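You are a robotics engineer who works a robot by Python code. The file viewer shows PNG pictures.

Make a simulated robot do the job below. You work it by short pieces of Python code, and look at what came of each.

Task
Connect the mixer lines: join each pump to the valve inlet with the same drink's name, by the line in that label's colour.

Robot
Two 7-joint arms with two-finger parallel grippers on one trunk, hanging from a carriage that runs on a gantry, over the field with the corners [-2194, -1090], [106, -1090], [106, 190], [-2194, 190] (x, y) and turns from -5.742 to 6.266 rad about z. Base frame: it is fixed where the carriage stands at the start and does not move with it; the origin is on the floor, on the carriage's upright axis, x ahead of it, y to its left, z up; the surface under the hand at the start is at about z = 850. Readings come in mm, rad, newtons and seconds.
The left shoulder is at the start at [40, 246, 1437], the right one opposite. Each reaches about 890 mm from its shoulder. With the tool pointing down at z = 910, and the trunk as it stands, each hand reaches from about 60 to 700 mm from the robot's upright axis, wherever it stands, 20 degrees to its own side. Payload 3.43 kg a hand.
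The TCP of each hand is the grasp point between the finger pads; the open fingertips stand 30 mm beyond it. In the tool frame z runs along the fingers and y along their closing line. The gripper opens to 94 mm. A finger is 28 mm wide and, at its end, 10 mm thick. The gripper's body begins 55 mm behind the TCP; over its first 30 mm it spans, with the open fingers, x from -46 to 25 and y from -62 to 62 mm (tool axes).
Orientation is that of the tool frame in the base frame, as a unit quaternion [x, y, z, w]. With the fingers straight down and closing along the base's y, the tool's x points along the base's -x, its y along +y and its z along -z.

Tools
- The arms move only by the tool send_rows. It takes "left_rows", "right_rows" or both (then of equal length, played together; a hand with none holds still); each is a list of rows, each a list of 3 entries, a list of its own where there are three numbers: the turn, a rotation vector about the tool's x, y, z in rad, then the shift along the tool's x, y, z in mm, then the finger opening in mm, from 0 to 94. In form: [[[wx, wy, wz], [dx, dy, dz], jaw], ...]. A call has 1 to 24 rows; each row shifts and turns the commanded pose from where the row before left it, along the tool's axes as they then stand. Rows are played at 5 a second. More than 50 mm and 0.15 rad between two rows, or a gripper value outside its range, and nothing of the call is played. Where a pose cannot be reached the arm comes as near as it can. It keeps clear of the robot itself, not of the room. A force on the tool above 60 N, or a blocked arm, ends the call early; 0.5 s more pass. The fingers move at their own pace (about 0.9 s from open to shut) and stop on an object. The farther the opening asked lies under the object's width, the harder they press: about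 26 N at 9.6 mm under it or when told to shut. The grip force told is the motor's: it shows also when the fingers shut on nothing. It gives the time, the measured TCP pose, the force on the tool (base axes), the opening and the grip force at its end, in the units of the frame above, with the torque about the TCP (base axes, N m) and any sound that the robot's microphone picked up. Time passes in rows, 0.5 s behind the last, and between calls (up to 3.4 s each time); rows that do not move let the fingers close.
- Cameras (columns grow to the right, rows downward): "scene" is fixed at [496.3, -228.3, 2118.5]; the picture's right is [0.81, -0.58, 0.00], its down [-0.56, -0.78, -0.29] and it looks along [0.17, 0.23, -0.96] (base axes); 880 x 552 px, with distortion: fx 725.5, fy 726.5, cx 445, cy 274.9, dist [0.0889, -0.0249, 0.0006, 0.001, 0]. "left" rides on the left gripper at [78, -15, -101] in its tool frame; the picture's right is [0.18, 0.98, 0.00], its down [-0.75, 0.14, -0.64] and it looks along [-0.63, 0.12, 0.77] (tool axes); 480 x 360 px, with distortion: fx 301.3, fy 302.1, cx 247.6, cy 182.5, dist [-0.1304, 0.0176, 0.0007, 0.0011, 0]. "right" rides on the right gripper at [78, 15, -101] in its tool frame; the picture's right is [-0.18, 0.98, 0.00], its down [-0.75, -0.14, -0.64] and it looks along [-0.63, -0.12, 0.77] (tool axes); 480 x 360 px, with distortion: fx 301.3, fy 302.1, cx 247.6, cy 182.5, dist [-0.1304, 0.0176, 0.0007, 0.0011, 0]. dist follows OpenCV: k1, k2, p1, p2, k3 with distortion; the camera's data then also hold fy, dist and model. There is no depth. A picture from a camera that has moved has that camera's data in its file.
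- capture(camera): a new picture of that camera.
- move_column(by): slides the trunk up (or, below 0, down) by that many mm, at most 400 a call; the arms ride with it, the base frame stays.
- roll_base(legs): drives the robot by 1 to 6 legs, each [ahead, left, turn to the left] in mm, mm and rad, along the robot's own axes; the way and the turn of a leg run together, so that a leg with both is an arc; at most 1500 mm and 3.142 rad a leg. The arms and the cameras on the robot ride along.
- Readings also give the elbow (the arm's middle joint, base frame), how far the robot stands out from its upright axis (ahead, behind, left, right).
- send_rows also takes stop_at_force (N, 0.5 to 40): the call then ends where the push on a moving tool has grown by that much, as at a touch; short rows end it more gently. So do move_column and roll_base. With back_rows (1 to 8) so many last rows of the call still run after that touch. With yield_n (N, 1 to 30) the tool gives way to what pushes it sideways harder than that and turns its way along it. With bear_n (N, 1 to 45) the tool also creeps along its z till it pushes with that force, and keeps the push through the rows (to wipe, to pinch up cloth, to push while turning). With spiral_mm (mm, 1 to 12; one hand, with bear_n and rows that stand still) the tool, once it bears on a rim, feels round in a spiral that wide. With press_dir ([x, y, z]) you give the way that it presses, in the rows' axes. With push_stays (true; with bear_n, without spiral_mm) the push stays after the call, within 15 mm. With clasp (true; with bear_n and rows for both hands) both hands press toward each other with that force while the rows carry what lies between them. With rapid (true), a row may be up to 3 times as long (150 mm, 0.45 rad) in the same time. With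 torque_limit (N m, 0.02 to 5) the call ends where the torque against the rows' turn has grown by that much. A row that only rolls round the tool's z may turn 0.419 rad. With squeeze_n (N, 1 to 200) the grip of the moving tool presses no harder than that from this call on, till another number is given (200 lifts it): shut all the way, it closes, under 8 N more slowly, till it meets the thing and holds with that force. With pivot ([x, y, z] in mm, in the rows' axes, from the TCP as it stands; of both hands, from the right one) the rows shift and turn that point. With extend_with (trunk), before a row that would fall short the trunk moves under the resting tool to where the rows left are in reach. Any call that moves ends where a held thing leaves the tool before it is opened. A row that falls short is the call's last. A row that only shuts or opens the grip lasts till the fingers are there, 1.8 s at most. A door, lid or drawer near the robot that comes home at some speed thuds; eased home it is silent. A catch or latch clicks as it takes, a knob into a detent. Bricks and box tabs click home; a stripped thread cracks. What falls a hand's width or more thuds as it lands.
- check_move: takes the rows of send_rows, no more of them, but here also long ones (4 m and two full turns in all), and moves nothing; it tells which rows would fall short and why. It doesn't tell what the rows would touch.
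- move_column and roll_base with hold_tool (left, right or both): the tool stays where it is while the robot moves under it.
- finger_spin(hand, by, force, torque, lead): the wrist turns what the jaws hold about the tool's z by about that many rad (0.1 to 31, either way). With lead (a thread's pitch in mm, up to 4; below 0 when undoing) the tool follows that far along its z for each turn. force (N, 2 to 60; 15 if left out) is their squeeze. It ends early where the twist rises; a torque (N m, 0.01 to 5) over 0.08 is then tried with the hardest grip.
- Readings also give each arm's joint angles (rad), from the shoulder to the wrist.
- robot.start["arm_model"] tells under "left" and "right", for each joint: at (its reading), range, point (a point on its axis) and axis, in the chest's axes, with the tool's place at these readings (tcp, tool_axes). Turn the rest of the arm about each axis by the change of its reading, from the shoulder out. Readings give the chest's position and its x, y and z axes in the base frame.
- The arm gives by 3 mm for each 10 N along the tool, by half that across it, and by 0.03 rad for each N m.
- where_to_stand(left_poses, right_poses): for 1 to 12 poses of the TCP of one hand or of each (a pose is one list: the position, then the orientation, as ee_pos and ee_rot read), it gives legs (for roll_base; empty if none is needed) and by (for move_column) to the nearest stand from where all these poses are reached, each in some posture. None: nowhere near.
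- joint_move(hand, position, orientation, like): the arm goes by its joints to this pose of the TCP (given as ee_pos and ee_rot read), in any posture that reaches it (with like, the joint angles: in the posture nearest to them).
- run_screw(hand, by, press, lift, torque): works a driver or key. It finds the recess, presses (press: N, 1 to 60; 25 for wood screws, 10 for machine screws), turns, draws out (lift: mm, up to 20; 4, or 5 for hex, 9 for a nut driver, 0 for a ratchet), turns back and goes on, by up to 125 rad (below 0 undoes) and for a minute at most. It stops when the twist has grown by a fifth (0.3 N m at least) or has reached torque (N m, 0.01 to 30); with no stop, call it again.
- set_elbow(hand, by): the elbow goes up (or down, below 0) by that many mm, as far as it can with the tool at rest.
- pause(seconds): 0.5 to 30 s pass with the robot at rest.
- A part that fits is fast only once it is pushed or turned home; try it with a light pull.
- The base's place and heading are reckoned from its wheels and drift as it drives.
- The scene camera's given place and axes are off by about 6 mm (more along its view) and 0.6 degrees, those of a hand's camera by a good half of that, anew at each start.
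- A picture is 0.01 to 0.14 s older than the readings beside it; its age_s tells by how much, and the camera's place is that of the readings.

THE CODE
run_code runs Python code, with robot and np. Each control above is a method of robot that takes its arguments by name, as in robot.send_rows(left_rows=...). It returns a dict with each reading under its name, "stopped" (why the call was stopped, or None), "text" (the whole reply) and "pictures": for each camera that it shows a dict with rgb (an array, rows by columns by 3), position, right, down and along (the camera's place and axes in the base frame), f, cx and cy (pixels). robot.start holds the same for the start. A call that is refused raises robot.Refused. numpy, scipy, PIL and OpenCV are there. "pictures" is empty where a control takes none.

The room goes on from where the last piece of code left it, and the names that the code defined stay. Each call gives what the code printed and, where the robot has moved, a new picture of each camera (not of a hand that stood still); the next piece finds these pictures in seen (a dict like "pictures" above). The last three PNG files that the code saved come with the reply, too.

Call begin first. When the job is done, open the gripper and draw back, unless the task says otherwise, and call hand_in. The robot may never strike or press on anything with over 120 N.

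Request:
begin()

```text
The code runs in /workdir/runs/start0.
time_s: 0.0
left_ee_pos: [560.3, 241.6, 1330.3]
left_ee_rot: [0.0, 1.0, 0.0, 0.0]
left_contact_force: [0.4, 0.5, -0.3]
left_torque: [0.03, -0.01, -0.02]
left_gripper_width: 94.1
left_grasp_force: 0.0
left_joint angles: [2.168, 0.503, -2.091, 1.412, -1.459, 0.541, 2.374]
left_elbow: [308.3, 384.1, 1599.8]
right_ee_pos: [534.8, -154.8, 999.6]
right_ee_rot: [-0.001, 1.0, 0.001, 0.0]
right_contact_force: [-0.4, -0.5, 0.1]
right_torque: [0.0, -0.04, -0.01]
right_gripper_width: 94.1
right_grasp_force: 0.0
right_joint angles: [0.344, -0.075, -0.138, 1.473, -0.096, -1.826, 0.25]
right_elbow: [181.4, -217.5, 1129.1]
trunk travel left (down, up): [-590.0, 191.0]
robot x, y, heading: [-2.5, -1.6, -0.001]
stands out: [615.0, 94.0, 470.0, 308.0]
chest position: [0.0, -0.6, 1437.9]
chest axes: [[1.0, 0.0, 0.0], [0.0, 1.0, 0.0], [0.0, 0.0, 1.0]]
at 0 s; pictures: scene, right, left
```

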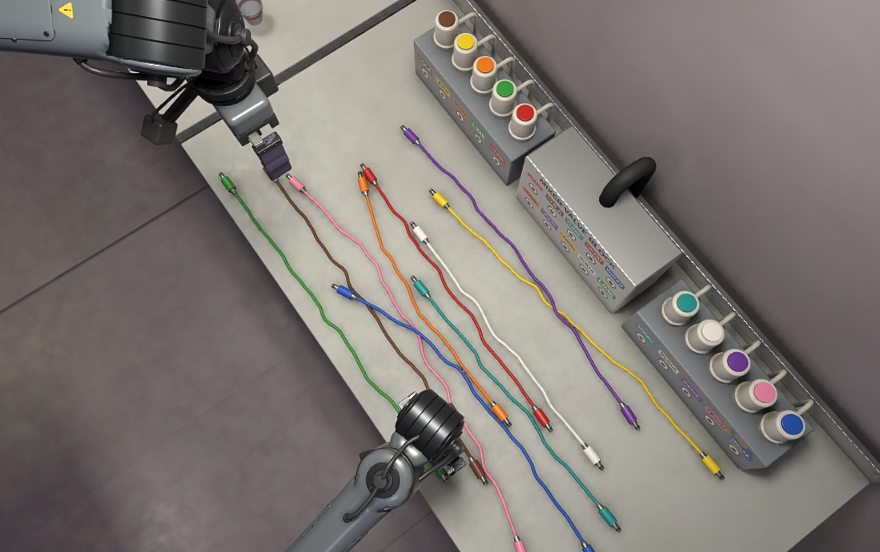

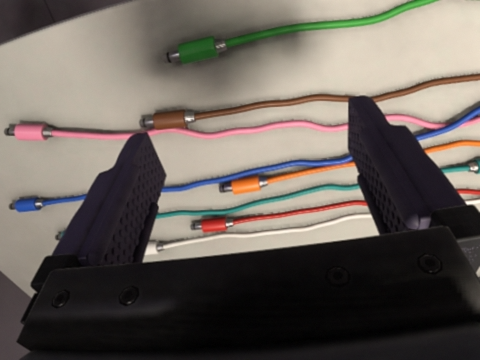

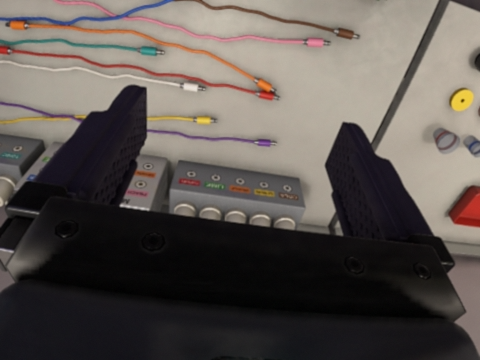

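```python
import numpy as np, cv2, json
from PIL import Image
print(robot.start.keys())
print(robot.start['text'])
for k,v in robot.start['pictures'].items():
    print(k,{a:(b if a!='rgb' else b.shape) for a,b in v.items()})
print(json.dumps(robot.start['arm_model']))
im=robot.start['pictures']['scene']['rgb']
Image.fromarray(im).resize((1760,1104),Image.LANCZOS).save('s_big.png')
Image.fromarray(im[0:320,400:700]).resize((1200,1280),Image.LANCZOS).save('s_a.png')
Image.fromarray(im[250:490,600:840]).resize((1200,1200),Image.LANCZOS).save('s_b.png')
```

```text
dict_keys(['stopped', 'text', 'time_s', 'left_ee_pos', 'left_ee_rot', 'left_contact_force', 'left_torque', 'left_gripper_width', 'left_grasp_force', 'left_joint angles', 'left_elbow', 'right_ee_pos', 'right_ee_rot', 'right_contact_force', 'right_torque', 'right_gripper_width', 'right_grasp_force', 'right_joint angles', 'right_elbow', 'trunk travel left (down, up)', 'robot x, y, heading', 'stands out', 'chest position', 'chest axes', 'pictures', 'arm_model'])
time_s: 0.0
left_ee_pos: [560.3, 241.6, 1330.3]
left_ee_rot: [0.0, 1.0, 0.0, 0.0]
left_contact_force: [0.4, 0.5, -0.3]
left_torque: [0.03, -0.01, -0.02]
left_gripper_width: 94.1
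left_grasp_force: 0.0
left_joint angles: [2.168, 0.503, -2.091, 1.412, -1.459, 0.541, 2.374]
left_elbow: [308.3, 384.1, 1599.8]
right_ee_pos: [534.8, -154.8, 999.6]
right_ee_rot: [-0.001, 1.0, 0.001, 0.0]
right_contact_force: [-0.4, -0.5, 0.1]
right_torque: [0.0, -0.04, -0.01]
right_gripper_width: 94.1
right_grasp_force: 0.0
right_joint angles: [0.344, -0.075, -0.138, 1.473, -0.096, -1.826, 0.25]
right_elbow: [181.4, -217.5, 1129.1]
trunk travel left (down, up): [-590.0, 191.0]
robot x, y, heading: [-2.5, -1.6, -0.001]
stands out: [615.0, 94.0, 470.0, 308.0]
chest position: [0.0, -0.6, 1437.9]
chest axes: [[1.0, 0.0, 0.0], [0.0, 1.0, 0.0], [0.0, 0.0, 1.0]]
scene {'position': array([ 496.3, -228.3, 2118.5]), 'right': array([ 0.8145, -0.5801,  0.    ]), 'down': array([-0.556 , -0.7806, -0.2855]), 'along': array([ 0.1656,  0.2325, -0.9584]), 'f': 725.5, 'cx': 445.0, 'cy': 274.9, 'fy': 726.5, 'dist': array([ 0.0889, -0.0249,  0.0006,  0.001 ,  0.    ]), 'model': 'radial', 'age_s': 0.05, 'rgb': (552, 880, 3)}
right {'position': array([ 457.2, -141.9, 1101. ]), 'right': array([ 1.850e-01,  9.827e-01, -3.000e-04]), 'down': array([ 0.7548, -0.142 ,  0.6405]), 'along': array([ 0.6293, -0.1187, -0.768 ]), 'f': 301.3, 'cx': 247.6, 'cy': 182.5, 'fy': 302.1, 'dist': array([-0.1304,  0.0176,  0.0007,  0.0011,  0.    ]), 'model': 'radial', 'age_s': 0.031, 'rgb': (360, 480, 3)}
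left {'position': array([ 482.4,  226.7, 1430.1]), 'right': array([-1.846e-01,  9.828e-01,  2.000e-04]), 'down': array([0.7537, 0.1414, 0.6419]), 'along': array([ 0.6308,  0.1187, -0.7668]), 'f': 301.3, 'cx': 247.6, 'cy': 182.5, 'fy': 302.1, 'dist': array([-0.1304,  0.0176,  0.0007,  0.0011,  0.    ]), 'model': 'radial', 'age_s': 0.027, 'rgb': (360, 480, 3)}
{"left": {"at": [2.16805, 0.503, -2.09021, 1.41197, -1.45997, 0.54018, 2.37278], "range": [[-1.15192, 2.96706], [-0.40143, 2.56563], [-2.56563, 2.56563], [0.03491, 2.51327], [-1.46608, 1.46608], [-2.00713, 2.00713], [-3.00197, 3.00197]], "point": [[40.0, 173.2, 0.0], [40.0, 246.2, 0.0], [113.6, 295.2, 50.1], [305.0, 385.7, 161.5], [531.4, 213.4, 150.7], [560.3, 241.3, 83.6], [560.3, 241.3, 28.6]], "axis": [[0.0, -1.0, 0.0], [-0.5624, 0.0, 0.8269], [-0.7245, -0.482, -0.4927], [0.2903, 0.4349, -0.8524], [-0.6165, -0.5963, -0.5142], [-0.6953, 0.7187, 0.0001], [0.0002, 0.0, 1.0]], "slides": [false, false, false, false, false, false, false], "tcp": [560.3, 241.3, -106.4], "tool_axes": [[-1.0, -0.0001, 0.0002], [-0.0001, 1.0, 0.0], [-0.0002, 0.0, -1.0]]}, "right": {"at": [0.34366, -0.0754, -0.1384, 1.47323, -0.09599, -1.82509, 0.24871], "range": [[-1.15192, 2.96706], [-0.40143, 2.56563], [-2.56563, 2.56563], [0.03491, 2.51327], [-1.46608, 1.46608], [-2.00713, 2.00713], [-3.00197, 3.00197]], "point": [[40.0, -173.2, 0.0], [40.0, -246.2, 0.0], [74.1, -238.5, -95.4], [182.9, -216.4, -307.3], [461.5, -173.6, -266.7], [534.8, -155.0, -247.1], [534.8, -155.0, -302.1]], "axis": [[0.0, -1.0, 0.0], [-0.9415, 0.0, -0.3369], [0.336, 0.0753, -0.9389], [0.155, -0.9876, -0.0237], [0.2439, 0.0615, -0.9679], [0.246, -0.9693, 0.0004], [0.0, -0.0004, -1.0]], "slides": [false, false, false, false, false, false, false], "tcp": [534.8, -155.1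, -437.1], "tool_axes": [[-1.0, 0.0001, 0.0], [0.0001, 1.0, -0.0004], [0.0, -0.0004, -1.0]]}}
at 0 s; pictures: s_big.png, s_a.png, s_b.png
```

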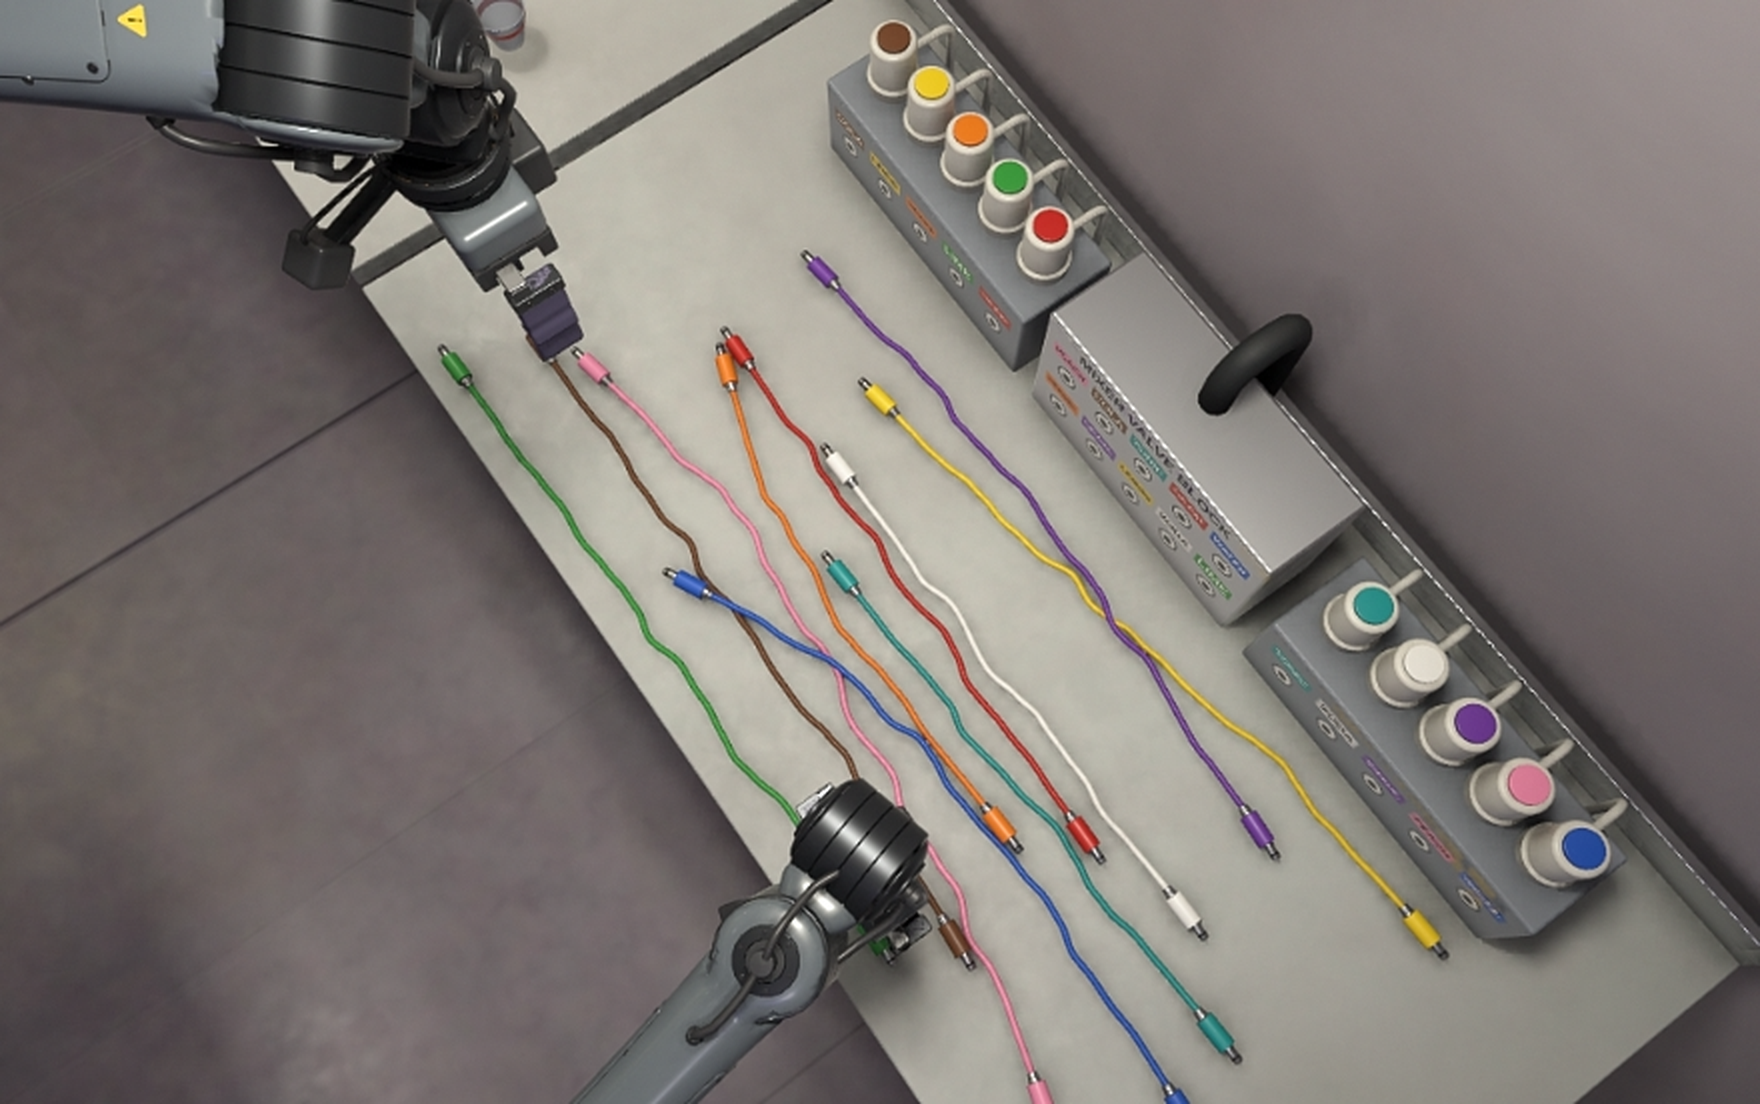

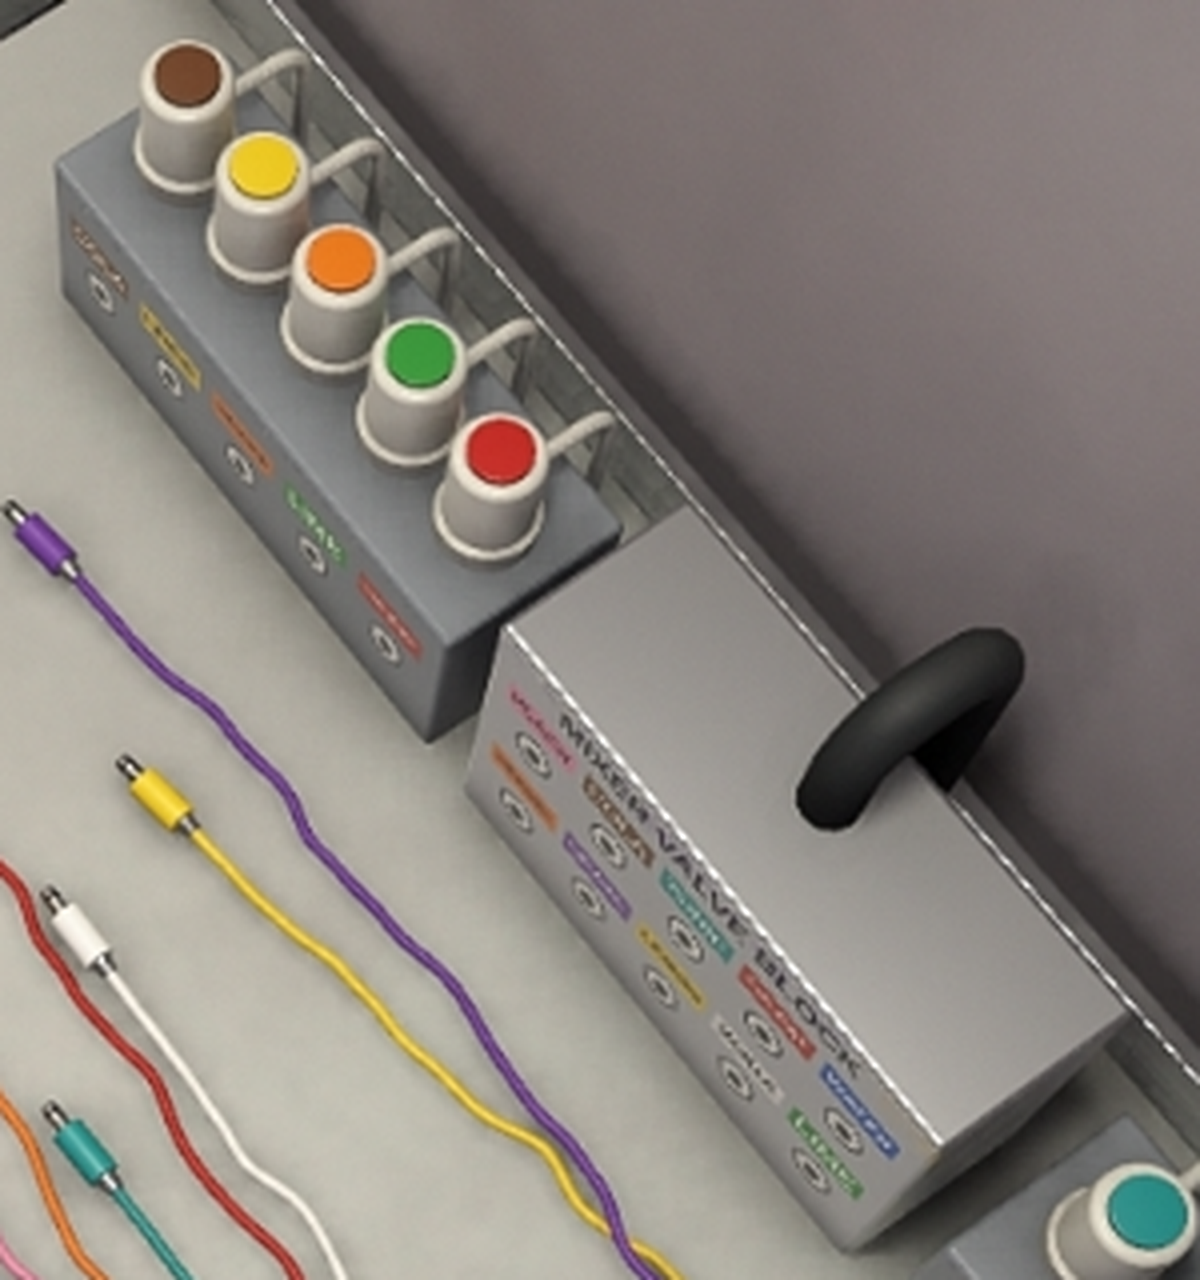

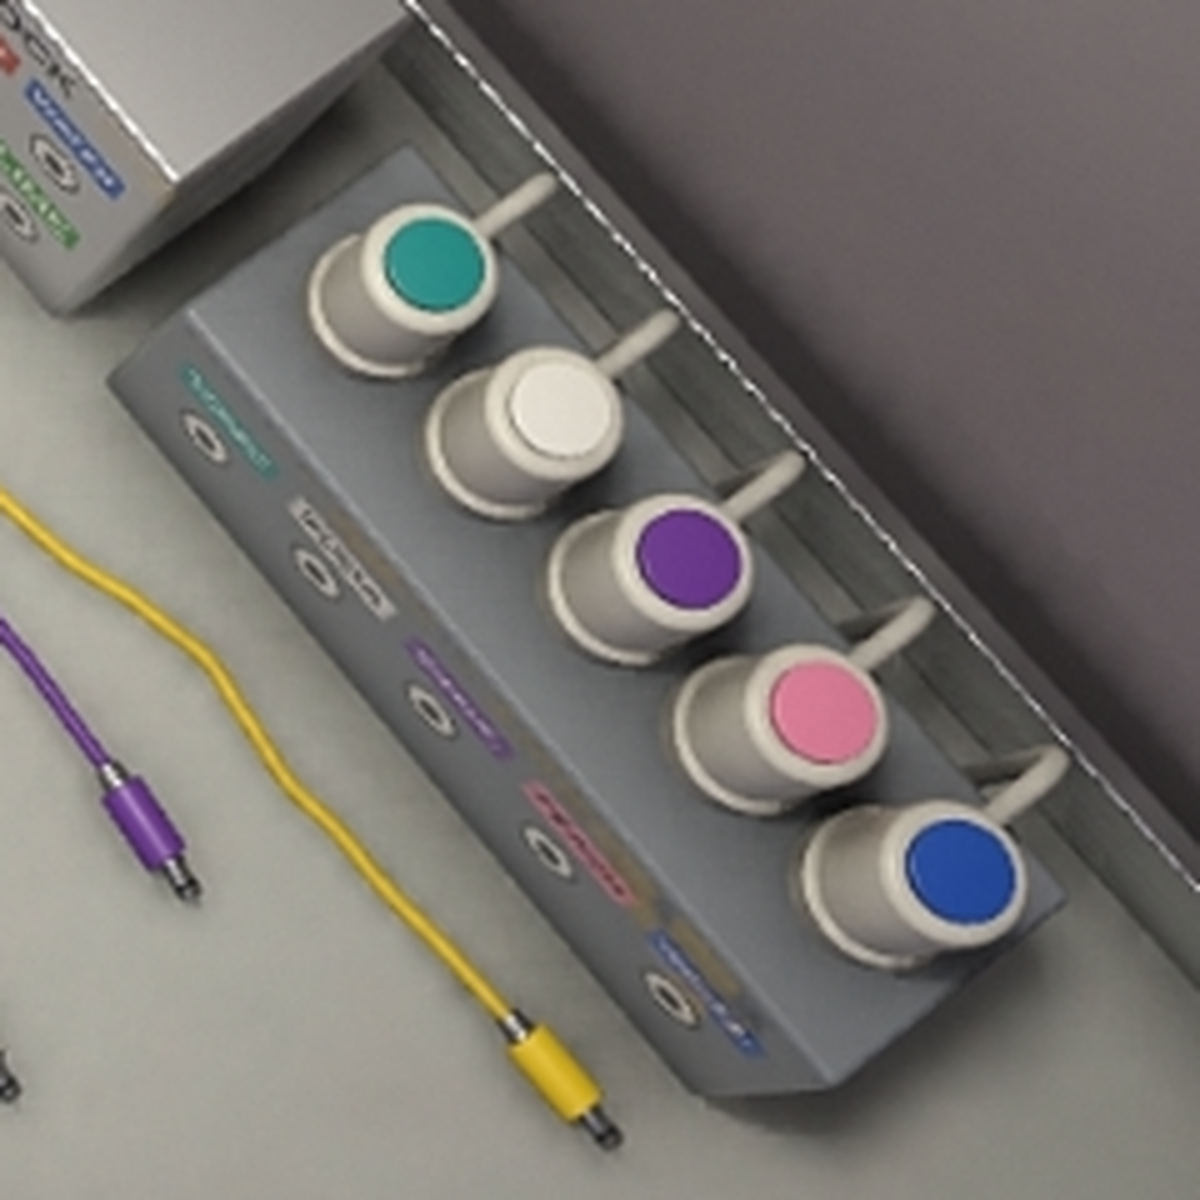

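```python
from scipy.spatial.transform import Rotation as Rot
import time
np.set_printoptions(precision=2,suppress=True,linewidth=160)
def Kof(c): return np.array([[c['f'],0,c['cx']],[0,c['fy'],c['cy']],[0,0,1.]])
def Rof(c):
    M=np.array([c['right'],c['down'],c['along']],float).T
    u,s,vt=np.linalg.svd(M); return u@vt
def ray(c,uv):
    p=cv2.undistortPointsIter(np.array(uv,float).reshape(-1,1,2),Kof(c),np.array(c['dist'],float),None,None,(3,50,1e-9)).reshape(-1,2)
    d=np.c_[p,np.ones(len(p))]@Rof(c).T
    d/=np.linalg.norm(d,axis=1)[:,None]
    return d if np.ndim(uv)>1 else d[0]
def onplane(c,uv,val,ax=2):
    d=ray(c,uv); o=np.array(c['position'],float)
    t=(val-o[ax])/d[...,ax]
    return o+d*np.array(t)[...,None]
def proj(c,P):
    P=np.array(P,float); Q=(P.reshape(-1,3)-c['position'])@Rof(c)
    uv=cv2.projectPoints(Q,np.zeros(3),np.zeros(3),Kof(c),np.array(c['dist'],float))[0].reshape(-1,2)
    return uv if P.ndim>1 else uv[0]
def tri(obs):
    A=np.zeros((3,3));b=np.zeros(3)
    for c,uv in obs:
        d=ray(c,uv);M=np.eye(3)-np.outer(d,d);A+=M;b+=M@c['position']
    P=np.linalg.solve(A,b)
    return P,[np.round(proj(c,P)-uv,1) for c,uv in obs]
S0=robot.start['pictures']['scene'];L0=robot.start['pictures']['left'];R0=robot.start['pictures']['right']
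ends={'green':[(454,365),(877,940)],'brown':[(545,345),(955,940)],'pink':[(593,367),(1042,1097)],'orange':[(725,367),(1001,826)],'red':[(739,348),(1083,836)],'white':[(839,465),(1184,911)],'teal':[(841,573),(1217,1034)],'blue':[(688,584),(1176,1103)],'yellow':[(879,396),(1422,931)],'purple':[(822,270),(1258,832)]}
for k,v in ends.items():
    p=onplane(S0,np.array(v)/2-0.25,858);print(k,p[0],p[1],np.linalg.norm(p[0]-p[1]))
for n,uv in dict(lrack_bl=(416,74),lrack_br=(507,185),blk_bl=(517,198),blk_br=(612,313),rr_bl=(621,327),rr_br=(740,469),edge1=(180,143),edge2=(459,551),corner=(868,483)).items():
    print(n,onplane(S0,uv,850))
print(tri([(S0,(411,135)),(L0,(265,142))]))
print(tri([(S0,(439,198)),(L0,(204,120))]))
print(tri([(S0,(477,470)),(R0,(168,120))]))
print(tri([(S0,(500,413)),(R0,(246,185))]))
print(tri([(S0,(425,73)),(L0,(288,189))]))
print(tri([(S0,(496,161)),(L0,(192,175))]))
Image.fromarray(L0['rgb']).resize((1440,1080),Image.LANCZOS).save('l.png')
Image.fromarray(R0['rgb']).resize((1440,1080),Image.LANCZOS).save('r.png')
```

```text
green [486.56 461.15 858.  ] [ 508.35 -191.81  858.  ] 653.324052536434
brown [566.13 429.99 858.  ] [ 561.4  -229.49  858.  ] 659.4998888747626
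pink [590.79 385.25 858.  ] [ 547.25 -366.81  858.  ] 753.3252985079322
orange [691.55 313.98 858.  ] [ 648.58 -177.2   858.  ] 493.059631672188
red [713.05 322.46 858.  ] [ 700.53 -224.13  858.  ] 546.7366779137683
white [722.98 171.86 858.  ] [ 731.65 -320.96  858.  ] 492.89269648594774
teal [665.36  86.05 858.  ] [ 692.5  -410.73  858.  ] 497.52703020279154
blue [547.54 157.44 858.  ] [ 632.5  -431.79  858.  ] 595.3212382460935
yellow [792.58 206.25 858.  ] [ 881.8 -444.7  858. ] 657.0348978372244
purple [823.03 343.7  858.  ] [ 823.68 -306.53  858.  ] 650.2347218624302
lrack_bl [908.61 449.49 850.  ]
lrack_br [913.67 155.73 850.  ]
blk_bl [913.14 123.67 850.  ]
blk_br [ 917.38 -151.36  850.  ]
rr_bl [ 914.09 -180.26  850.  ]
rr_br [ 919.37 -477.51  850.  ]
edge1 [456.39 585.28 850.  ]
edge2 [ 463.42 -313.28  850.  ]
corner [1072.26 -608.71  850.  ]
(array([814.21, 327.92, 887.2 ]), [array([-0. ,  1.1]), array([0.6, 0.8])])
(array([783.73, 194.59, 889.35]), [array([-0.1,  0.5]), array([0.2, 0.5])])
(array([ 560.19, -229.07,  879.17]), [array([ 0. , -0.4]), array([-0.7, -0.4])])
(array([ 645.83, -178.51,  874.52]), [array([0.1, 0.3]), array([0.6, 0.1])])
(array([896.3 , 396.61, 930.76]), [array([0.2, 0.9]), array([0.6, 0.5])])
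(array([901.98, 183.01, 921.67]), [array([ 0. , -0.1]), array([-0., -0.])])
at 0 s; pictures: l.png, r.png
```

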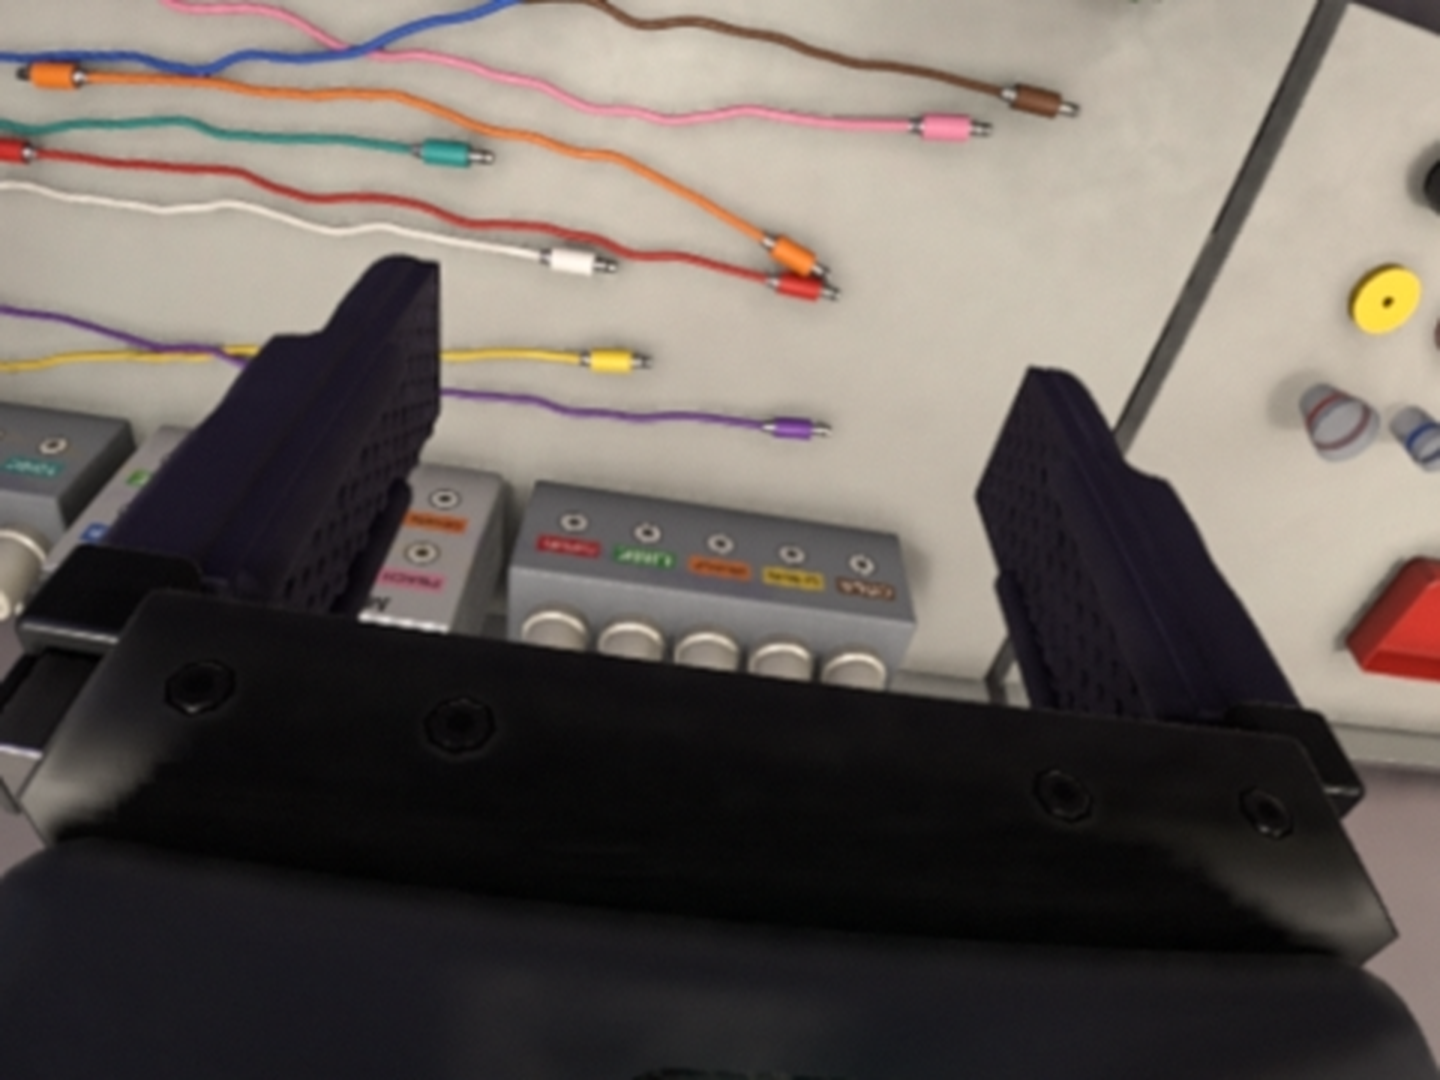

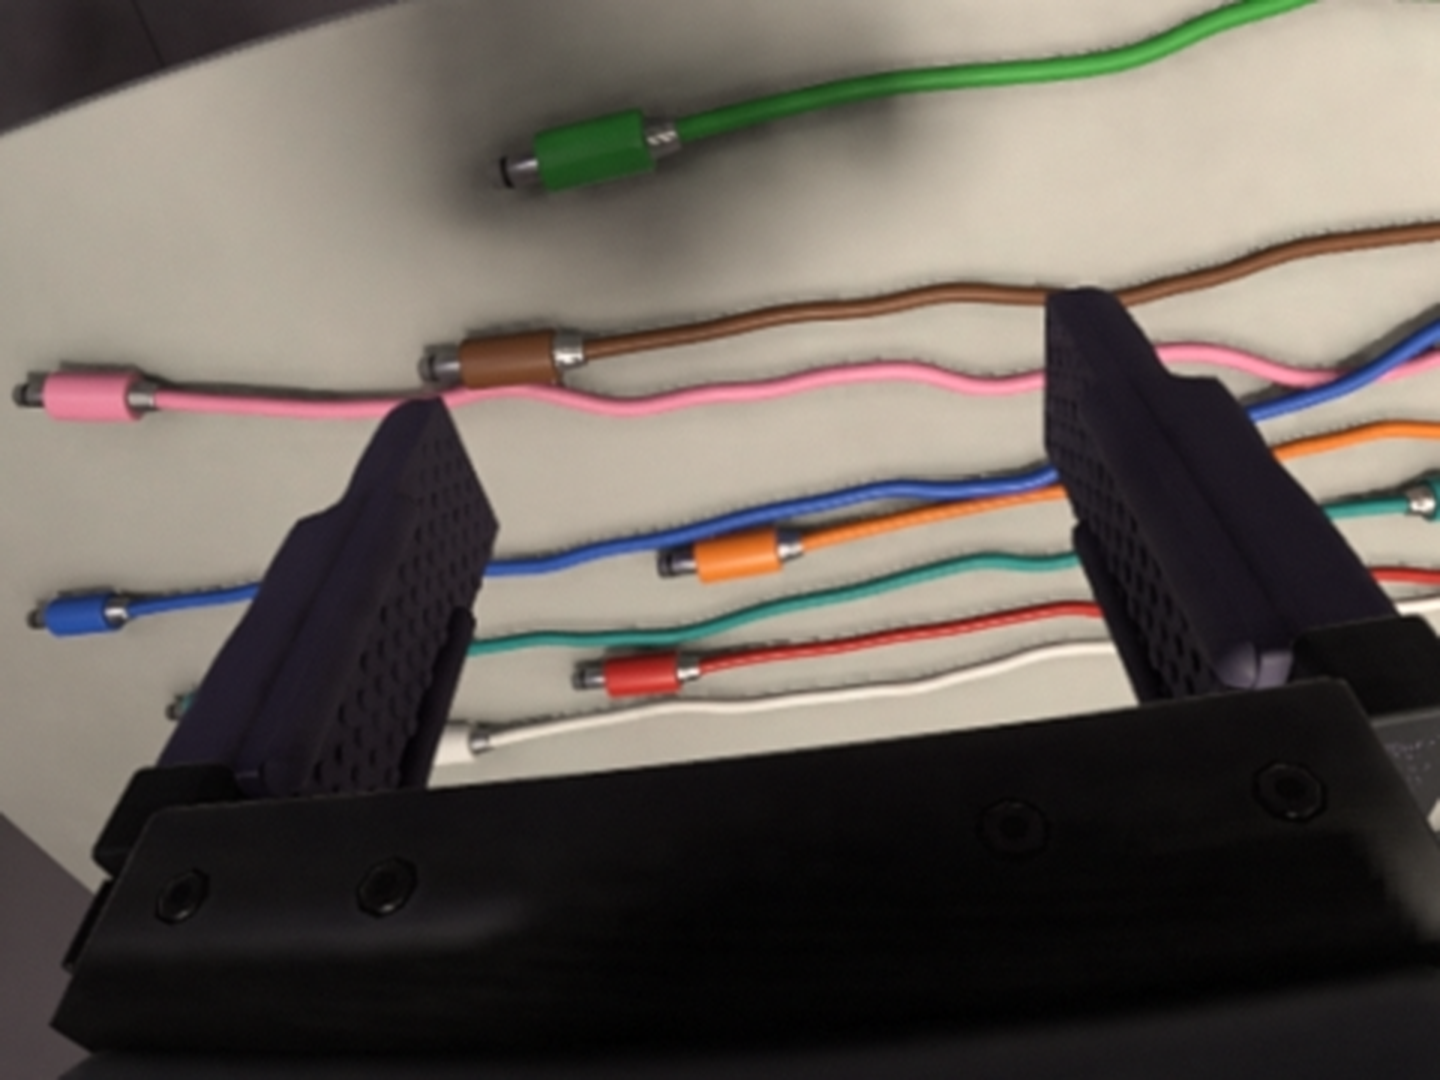

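```python
AM=robot.start['arm_model']
def _prep(h):
    m=AM[h];ax=np.array(m['axis']);ax/=np.linalg.norm(ax,axis=1)[:,None]
    M=np.array(m['tool_axes']).T;u,s,vt=np.linalg.svd(M)
    return dict(q0=np.array(m['at']),rng=np.array(m['range']),pt=np.array(m['point']),ax=ax,tcp=np.array(m['tcp']),R=u@vt)
ARM={h:_prep(h) for h in('left','right')}
def rod(a,t):
    K=np.array([[0,-a[2],a[1]],[a[2],0,-a[0]],[-a[1],a[0],0]]);return np.eye(3)+np.sin(t)*K+(1-np.cos(t))*K@K
def fk(h,q,full=False):
    m=ARM[h];R=np.eye(3);t=np.zeros(3);P=[];A=[]
    for i in range(7):
        P.append(R@m['pt'][i]+t);A.append(R@m['ax'][i])
        Ri=rod(m['ax'][i],q[i]-m['q0'][i]);ti=m['pt'][i]-Ri@m['pt'][i]
        t=R@ti+t;R=R@Ri
    p=R@m['tcp']+t;Rt=R@m['R']
    return (p,Rt,np.array(P),np.array(A)) if full else (p,Rt)
def ik(h,p,R,q,it=60,marg=0.03):
    m=ARM[h];q=np.array(q,float);lo=m['rng'][:,0]+marg;hi=m['rng'][:,1]-marg
    for k in range(it):
        pp,RR,P,A=fk(h,q,True)
        e=np.r_[(p-pp)/300,Rot.from_matrix(R@RR.T).as_rotvec()]
        if np.linalg.norm(e)<1e-3:return q,True
        J=np.r_[np.cross(A,pp-P).T/300,A.T]
        w=np.ones(7)
        for _ in range(2):
            Jw=J*w;dq=w*(Jw.T@np.linalg.solve(Jw@Jw.T+0.002*np.eye(6),e))
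            w=np.where(((q<=lo)&(dq<0))|((q>=hi)&(dq>0)),0,w)
        dq*=min(1,0.4/max(1e-9,abs(dq).max()));q=np.clip(q+dq,lo,hi)
    return q,False
def toolR(yaw,tilt):
    # yaw: heading (deg) toward which the fingers lean; tilt from straight down
    return (Rot.from_euler('z',yaw,degrees=True)*Rot.from_euler('y',-tilt,degrees=True)).as_matrix()@np.diag([-1.,1,-1])
def tochest(base,p,R):
    x,y,hd,z=base;Rb=Rot.from_euler('z',hd).as_matrix();return Rb.T@(np.array(p)-[x,y,z]),Rb.T@R
rs=np.random.RandomState(0)
def iks(h,base,p,R,n=12):
    pc,Rc=tochest(base,p,R);out=[];m=ARM[h]
    for i in range(n):
        q,ok=ik(h,pc,Rc,m['rng'][:,0]+rs.rand(7)*(m['rng'][:,1]-m['rng'][:,0]))
        if ok:out.append(q)
    return out
def margin(h,q):
    r=ARM[h]['rng'];return np.minimum(q-r[:,0],r[:,1]-q).min()
print(toolR(0,30))
for h in ARM:
    m=ARM[h]
    print(h,[round(np.linalg.norm(fk(h,np.r_[m['q0'][:3],a,m['q0'][4:]],True)[2][5]-m['pt'][1])) for a in(0.035,0.3,0.6,1,1.5,2,2.5)])
    print(fk(h,np.zeros(7),True))
for tilt in(30,40):
  for hd in(0,-20,-40):
    print(tilt,hd,robot.where_to_stand(left_poses=[[875,300,950]+list(Rot.from_matrix(toolR(0,tilt)).as_quat())])['text'] if hd==0 else '')
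    for z in(1150,1300,1437):
        s=iks('left',(104,100,np.radians(hd),z),[875,300,950],toolR(0,tilt))
        if s:
            b=max(s,key=lambda q:margin('left',q));print('   ',z,len(s),b,round(margin('left',b),2))
```

```text
[[-0.87  0.    0.5 ]
 [ 0.    1.    0.  ]
 [-0.5   0.   -0.87]]
left [636, 638, 626, 589, 511, 403, 273]
(array([  40.08,  246.24, -890.  ]), array([[-1., -0., -0.],
       [-0.,  1., -0.],
       [ 0., -0., -1.]]), array([[  40.  ,  173.2 ,    0.  ],
       [  40.  ,  246.2 ,    0.  ],
       [  40.04,  246.21, -101.63],
       [  71.33,  246.22, -338.81],
       [  40.03,  246.2 , -621.79],
       [  40.07,  246.25, -700.  ],
       [  40.06,  246.25, -755.  ]]), array([[ 0., -1.,  0.],
       [ 1.,  0.,  0.],
       [ 0.,  0.,  1.],
       [-0., -1.,  0.],
       [ 1., -0., -0.],
       [-0., -1.,  0.],
       [ 0.,  0.,  1.]]))
right [701, 701, 687, 644, 555, 431, 281]
(array([  39.95, -246.27, -889.94]), array([[-1., -0., -0.],
       [-0.,  1., -0.],
       [ 0., -0., -1.]]), array([[  40.  , -173.2 ,    0.  ],
       [  40.  , -246.2 ,    0.  ],
       [  39.96, -246.15, -101.6 ],
       [  71.29, -246.23, -338.77],
       [  40.01, -246.2 , -621.82],
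       [  39.96, -246.22, -699.94],
       [  39.96, -246.2 , -754.94]]), array([[ 0., -1.,  0.],
       [-1.,  0.,  0.],
       [ 0., -0., -1.],
       [-0., -1.,  0.],
       [-1., -0.,  0.],
       [ 0., -1.,  0.],
       [-0., -0., -1.]]))
30 0 legs: [[105.7, 75.0, 0.0], [0.0, 0.0, -0.524]]
by: -100.0
    1150 6 [ 1.01  0.02 -0.07  1.   -0.46 -1.47  0.51] 0.42
    1300 6 [ 0.85 -0.08 -0.03  0.84  0.17 -1.17 -0.1 ] 0.32
30 -20 
    1150 3 [-0.95  2.4   0.56  1.43 -0.77  0.08  2.6 ] 0.16
    1300 5 [ 0.53  0.33  0.2   1.3  -0.63 -1.33  0.7 ] 0.68
    1437 9 [ 0.54  0.49 -0.22  0.97 -0.5  -0.87  0.91] 0.89
30 -40 
    1150 5 [ 1.66  1.55 -1.54  1.64 -1.3  -0.35  2.29] 0.17
    1300 6 [ 0.46  1.48 -0.73  1.57 -0.89 -0.42  2.2 ] 0.58
    1437 8 [ 0.05  0.48  0.52  1.31 -0.54 -1.    0.75] 0.88
40 0 legs: [[105.7, 75.0, 0.0], [0.0, 0.0, -0.262]]
by: -200.0
    1150 7 [ 0.97  0.15 -0.24  1.11 -0.74 -1.26  0.91] 0.55
    1300 6 [ 1.    0.32 -0.83  0.91 -0.63 -0.78  1.26] 0.73
    1437 6 [ 0.87 -0.09  0.04  0.36  0.11 -0.53 -0.08] 0.31
40 -20 
    1150 6 [ 1.84  1.01 -1.92  1.52 -0.97 -0.37  2.35] 0.49
    1300 4 [ 0.4   0.29  0.18  1.44 -0.27 -1.19  0.42] 0.69
    1437 5 [ 0.89  0.81 -1.33  1.08 -0.4  -0.52  1.79] 1.04
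40 -40 
    1150 8 [ 1.32  1.65 -1.29  1.79 -1.09 -0.48  2.3 ] 0.37
    1300 4 [ 0.62  1.56 -1.06  1.69 -0.6  -0.54  2.22] 0.79
    1437 7 [-0.03  1.15 -0.4   1.39 -0.34 -0.59  1.74] 1.12
at 0 s; pictures: scene
```

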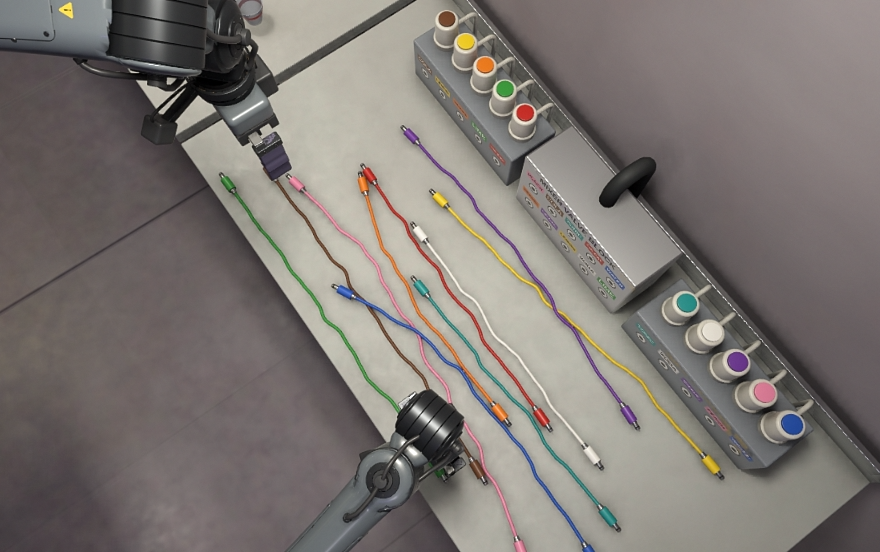

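```python
ST=dict(robot.start)
JAW={'left':94.,'right':94.}
def upd(r):
    global ST
    for k,v in r.items():
        if k!='pictures': ST[k]=v
    return r
def pose(h,r=None):
    r=r or ST
    return np.array(r[h+'_ee_pos'],float),Rot.from_quat(r[h+'_ee_rot']).as_matrix()
def mkrows(p0,R0,p1,R1,n,jaw,ease=False):
    rv=Rot.from_matrix(R0.T@R1).as_rotvec();rows=[];R=R0.copy()
    s=np.linspace(0,1,n+1)
    if ease: s=0.5*s+0.5*(0.5-0.5*np.cos(np.pi*s))
    for i in range(n):
        ds=s[i+1]-s[i]
        rows.append([list(map(float,rv*ds)),list(map(float,R.T@((p1-p0)*ds))),float(jaw)])
        R=R@Rot.from_rotvec(rv*ds).as_matrix()
    return rows
def nrows(p0,R0,p1,R1,step,rstep):
    return max(1,int(np.ceil(max(np.linalg.norm(p1-p0)/step,Rot.from_matrix(R0.T@R1).magnitude()/rstep))))
def brief(r=None,hs=('left','right')):
    r=r or ST
    for h in hs:
        p,R=pose(h,r);z=R[:,2];y=R[:,1]
        print(' ',h,'p',np.round(p,1),'yaw %.1f tilt %.1f roll %.1f'%(np.degrees(np.arctan2(-y[0],y[1])),np.degrees(np.arctan2(z@np.cross(y,[0,0,1]),-z[2])),np.degrees(np.arcsin(y[2]))),'F',np.array(r[h+'_contact_force']),'w',r[h+'_gripper_width'],'g',r[h+'_grasp_force'],'q',np.array(r[h+'_joint angles']))
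def extra(r):
    keys=set(k+':' for k in robot.start)
    return [l for l in r['text'].split('\n') if not any(l.startswith(k) for k in keys) and not l.startswith('at ')]
def plan(tg,step=35,rstep=0.11,jaw=None,ease=True):
    # tg: hand -> list of (p,R) way points
    cur={h:pose(h) for h in tg};rows={h:[] for h in tg}
    m=max(len(v) for v in tg.values())
    for i in range(m):
        nx={h:(np.array(tg[h][min(i,len(tg[h])-1)][0],float),tg[h][min(i,len(tg[h])-1)][1]) for h in tg}
        nx={h:(nx[h][0],cur[h][1] if nx[h][1] is None else nx[h][1]) for h in tg}
        n=max(nrows(*cur[h],*nx[h],step,rstep) for h in tg)
        for h in tg: rows[h]+=mkrows(*cur[h],*nx[h],n,JAW[h],ease and n>2)
        cur=nx
    return rows
def go(left=None,right=None,jaw=None,step=35,rstep=0.11,quiet=False,**kw):
    tg={h:(v if isinstance(v,list) else [v]) for h,v in(('left',left),('right',right)) if v is not None}
    if jaw is not None:
        for h in tg: JAW[h]=jaw[h] if isinstance(jaw,dict) else jaw
    rows=plan(tg,step,rstep);n=len(next(iter(rows.values())))
    for i in range(0,n,24):
        r=upd(robot.send_rows(**{h+'_rows':v[i:i+24] for h,v in rows.items()},**kw))
        ex=extra(r)
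        if r['stopped'] or ex: print('  stopped:',r['stopped'],ex)
        if r['stopped']:break
    if not quiet: brief(hs=tuple(tg))
    return r
def chk(left=None,right=None):
    tg={h:(v if isinstance(v,list) else [v]) for h,v in(('left',left),('right',right)) if v is not None}
    rows=plan(tg,150,0.4,ease=False)
    return robot.check_move(**{h+'_rows':v for h,v in rows.items()})
def cap(c):
    r=robot.capture(camera=c);upd(r);v=dict(r['pictures'][c])
    if c!='scene': v['ee']=pose(c,r)
    return v
def show(c,name,s=3,box=None,flip=False):
    im=c['rgb'] if isinstance(c,dict) else c
    if box: im=im[box[1]:box[3],box[0]:box[2]]
    if flip: im=im[::-1,::-1]
    Image.fromarray(np.ascontiguousarray(im)).resize((int(im.shape[1]*s),int(im.shape[0]*s)),Image.BICUBIC).save(name)
print(chk(right=([600,-246,1150],toolR(0,20)))['text'])
r=go(right=[([535,-155,1100],None),([600,-246,1150],toolR(0,20))])
print(r['text']);print(r['pictures'].keys())
```

```text
every row is in reach
  stopped: None ["right hand out of reach, approached as far as the arm can: row 2 (row 2: the arm would meet the robot's body; short by 20.0 mm and 0.0 rad)", "right joints allow a turn about the tool's z of: [3.316, 0.0]"]
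  right p [ 534.7 -154.  1048.9] yaw 0.1 tilt 0.0 roll 0.1 F [-0.1  1.3 -0.4] w 94.1 g 0.1 q [ 0.39 -0.2   0.06  1.53 -0.55 -1.98  0.53]
time_s: 1.5
left_ee_pos: [560.2, 241.6, 1330.3]
left_ee_rot: [0.0, 1.0, 0.0, 0.0]
left_contact_force: [-0.5, -0.2, 0.4]
left_torque: [-0.03, 0.02, 0.02]
left_gripper_width: 94.1
left_grasp_force: 0.0
left_joint angles: [2.168, 0.503, -2.091, 1.412, -1.461, 0.541, 2.372]
left_elbow: [308.3, 384.1, 1599.8]
right_ee_pos: [534.7, -154.0, 1048.9]
right_ee_rot: [-0.001, 1.0, 0.001, 0.0]
right_contact_force: [-0.1, 1.3, -0.4]
right_torque: [0.02, -0.01, 0.0]
right_gripper_width: 94.1
right_grasp_force: 0.1
right_joint angles: [0.394, -0.199, 0.063, 1.531, -0.553, -1.976, 0.534]
right_elbow: [196.0, -182.2, 1142.9]
right hand out of reach, approached as far as the arm can: row 2 (row 2: the arm would meet the robot's body; short by 20.0 mm and 0.0 rad)
right joints allow a turn about the tool's z of: [3.316, 0.0]
trunk travel left (down, up): [-590.0, 191.0]
robot x, y, heading: [-2.5, -1.6, -0.001]
stands out: [615.0, 94.0, 470.0, 314.0]
chest position: [-0.1, -0.7, 1437.7]
chest axes: [[1.0, 0.0, -0.0001], [0.0, 1.0, -0.0001], [0.0001, 0.0001, 1.0]]
dict_keys([])
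at 1 s; pictures: scene, right
```

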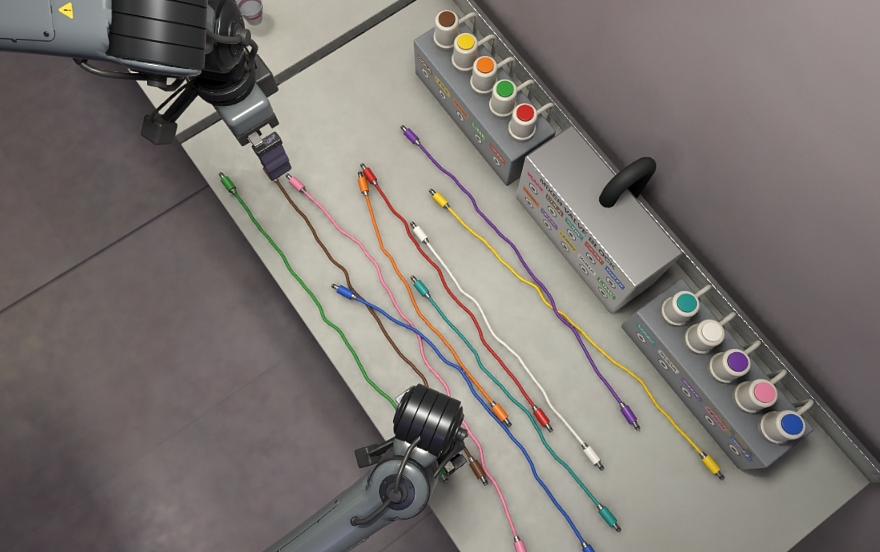

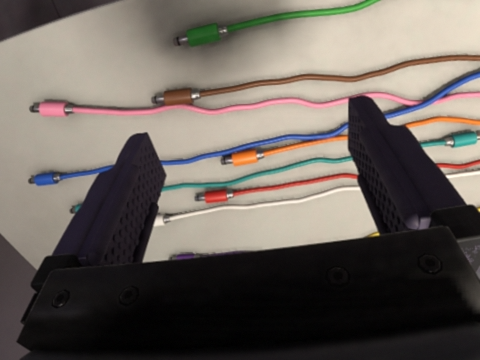

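```python
class Stop(Exception):pass
def gc(left=None,right=None,**kw):
    c=chk(left,right)
    if 'every row is in reach' not in c['text']:
        raise Stop(c['text'])
    r=go(left,right,**kw)
    if r['stopped'] or any('out of reach' in l for l in extra(r)): raise Stop(str(r['stopped'])+str(extra(r)))
    return r
def extra(r):
    keys=set(k+':' for k in robot.start)
    return [l for l in r['text'].split('\n') if not any(l.startswith(k) for k in keys) and not l.startswith('at ') and 'joints allow a turn' not in l]
r=gc(right=([620,-246,1120],toolR(0,25)))
r=gc(left=([620,246,1150],toolR(0,25)))
print(r['text'])
```

```text
right p [ 620.7 -247.3 1124.9] yaw 0.1 tilt 24.8 roll -0.2 F [-0.1  0.5 -0.8] w 94.1 g 0.0 q [ 0.47 -0.05  0.16  1.62 -0.6  -1.67  0.43]
  left p [ 620.6  243.3 1148.3] yaw -0.0 tilt 25.2 roll 0.0 F [0.  0.1 0.7] w 94.1 g 0.0 q [ 1.81  0.66 -2.09  1.6  -0.94 -0.17  2.5 ]
time_s: 4.4
left_ee_pos: [620.6, 243.3, 1148.3]
left_ee_rot: [0.0, 0.976, 0.0, 0.218]
left_contact_force: [0.0, 0.1, 0.7]
left_torque: [0.03, 0.0, 0.0]
left_gripper_width: 94.1
left_grasp_force: 0.0
left_joint angles: [1.815, 0.661, -2.087, 1.6, -0.939, -0.171, 2.496]
left_elbow: [319.5, 430.9, 1491.2]
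right_ee_pos: [620.7, -247.4, 1125.0]
right_ee_rot: [-0.001, 0.976, -0.002, 0.216]
right_contact_force: [0.3, 0.5, -0.5]
right_torque: [0.02, 0.0, 0.0]
right_gripper_width: 94.1
right_grasp_force: 0.2
right_joint angles: [0.473, -0.049, 0.161, 1.627, -0.6, -1.674, 0.435]
right_elbow: [220.7, -234.6, 1147.3]
left joints allow a turn about the tool's z of: [5.585, -0.524]
trunk travel left (down, up): [-590.0, 191.0]
robot x, y, heading: [-2.5, -1.6, -0.001]
stands out: [647.0, 94.0, 516.0, 331.0]
chest position: [0.1, -0.1, 1436.8]
chest axes: [[1.0, 0.0, 0.0], [0.0, 1.0, -0.0001], [0.0, 0.0001, 1.0]]
at 4 s; pictures: scene, right, left
```

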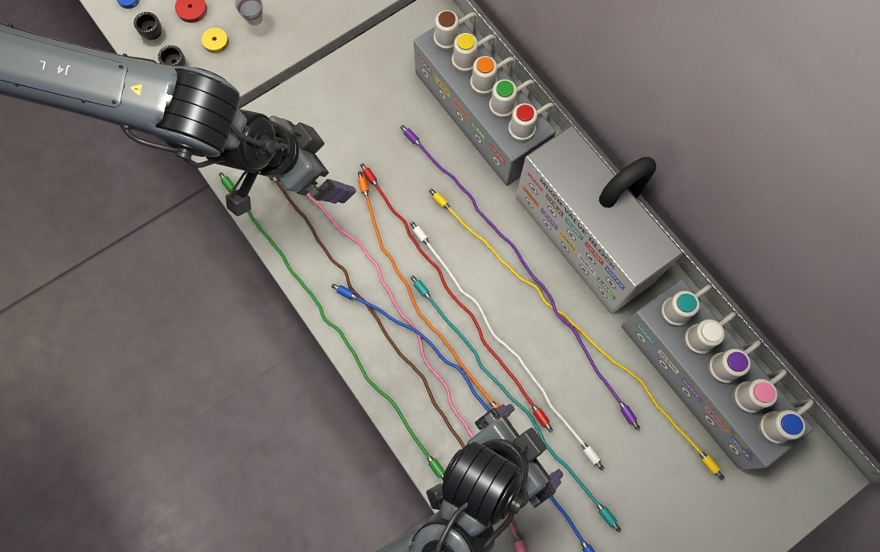

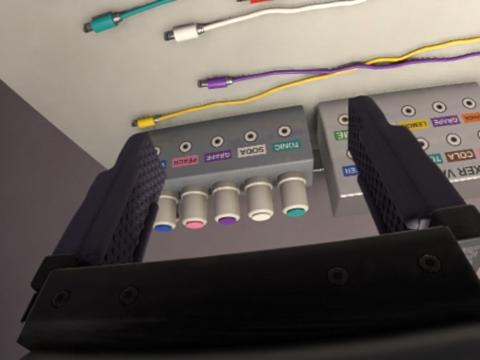

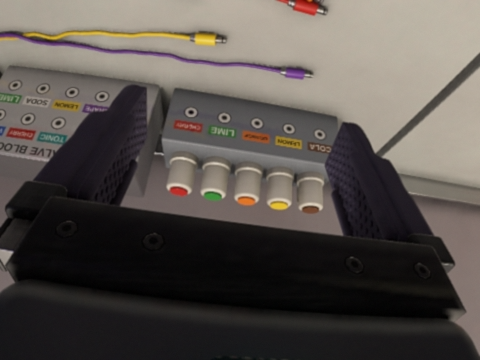

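```python
r=upd(robot.roll_base(legs=[[105,0,0]]));print(r['stopped'],extra(r),r['robot x, y, heading']);brief()
r=upd(robot.move_column(by=-130,hold_tool='both'));print(r['stopped'],extra(r),r['chest position']);brief()
print(r['left_elbow'],r['right_elbow'])
r=upd(robot.set_elbow(hand='right',by=200));print(r['stopped'],extra(r));brief();print(r['left_elbow'],r['right_elbow'])
```

```text
None [] [106.5, -0.5, 0.003]
  left p [ 726.   244.9 1147.2] yaw -0.0 tilt 25.2 roll 0.0 F [-0.3  0.4 -1.2] w 94.1 g 0.1 q [ 1.81  0.66 -2.09  1.6  -0.94 -0.17  2.5 ]
  right p [ 725.3 -246.8 1125.4] yaw 0.2 tilt 25.0 roll -0.3 F [0.  0.3 0.2] w 94.1 g 0.1 q [ 0.47 -0.05  0.16  1.63 -0.6  -1.67  0.43]
None ['right hand out of reach, approached as far as the arm can: row 1'] [103.9, -0.1, 1379.7]
  left p [ 725.7  244.8 1146.8] yaw -0.0 tilt 25.2 roll 0.0 F [ 0.2 -0.1 -0.7] w 94.1 g 0.1 q [ 1.91  0.68 -2.05  1.63 -1.03 -0.11  2.51]
  right p [ 725.4 -246.7 1125.1] yaw 0.2 tilt 25.0 roll -0.3 F [ 0.8 -0.6  0.3] w 94.1 g 0.1 q [ 0.56 -0.11  0.21  1.68 -0.59 -1.81  0.38]
[413.4, 436.4, 1462.3] [345.8, -216.0, 1108.0]
None ['right hand out of reach, approached as far as the arm can: row 1']
  left p [ 726.3  244.9 1147.3] yaw -0.0 tilt 25.2 roll 0.0 F [0.4 0.1 0.5] w 94.1 g 0.0 q [ 1.92  0.68 -2.05  1.63 -1.04 -0.1   2.52]
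  right p [ 725.7 -246.3 1125.6] yaw 0.2 tilt 25.1 roll -0.3 F [-0.6  0.4  0.3] w 94.1 g 0.2 q [ 0.72 -0.27  0.54  1.56 -1.33 -1.96  0.83]
[413.9, 435.7, 1459.5] [381.5, -169.5, 1147.0]
at 9 s; pictures: scene, right, left
```

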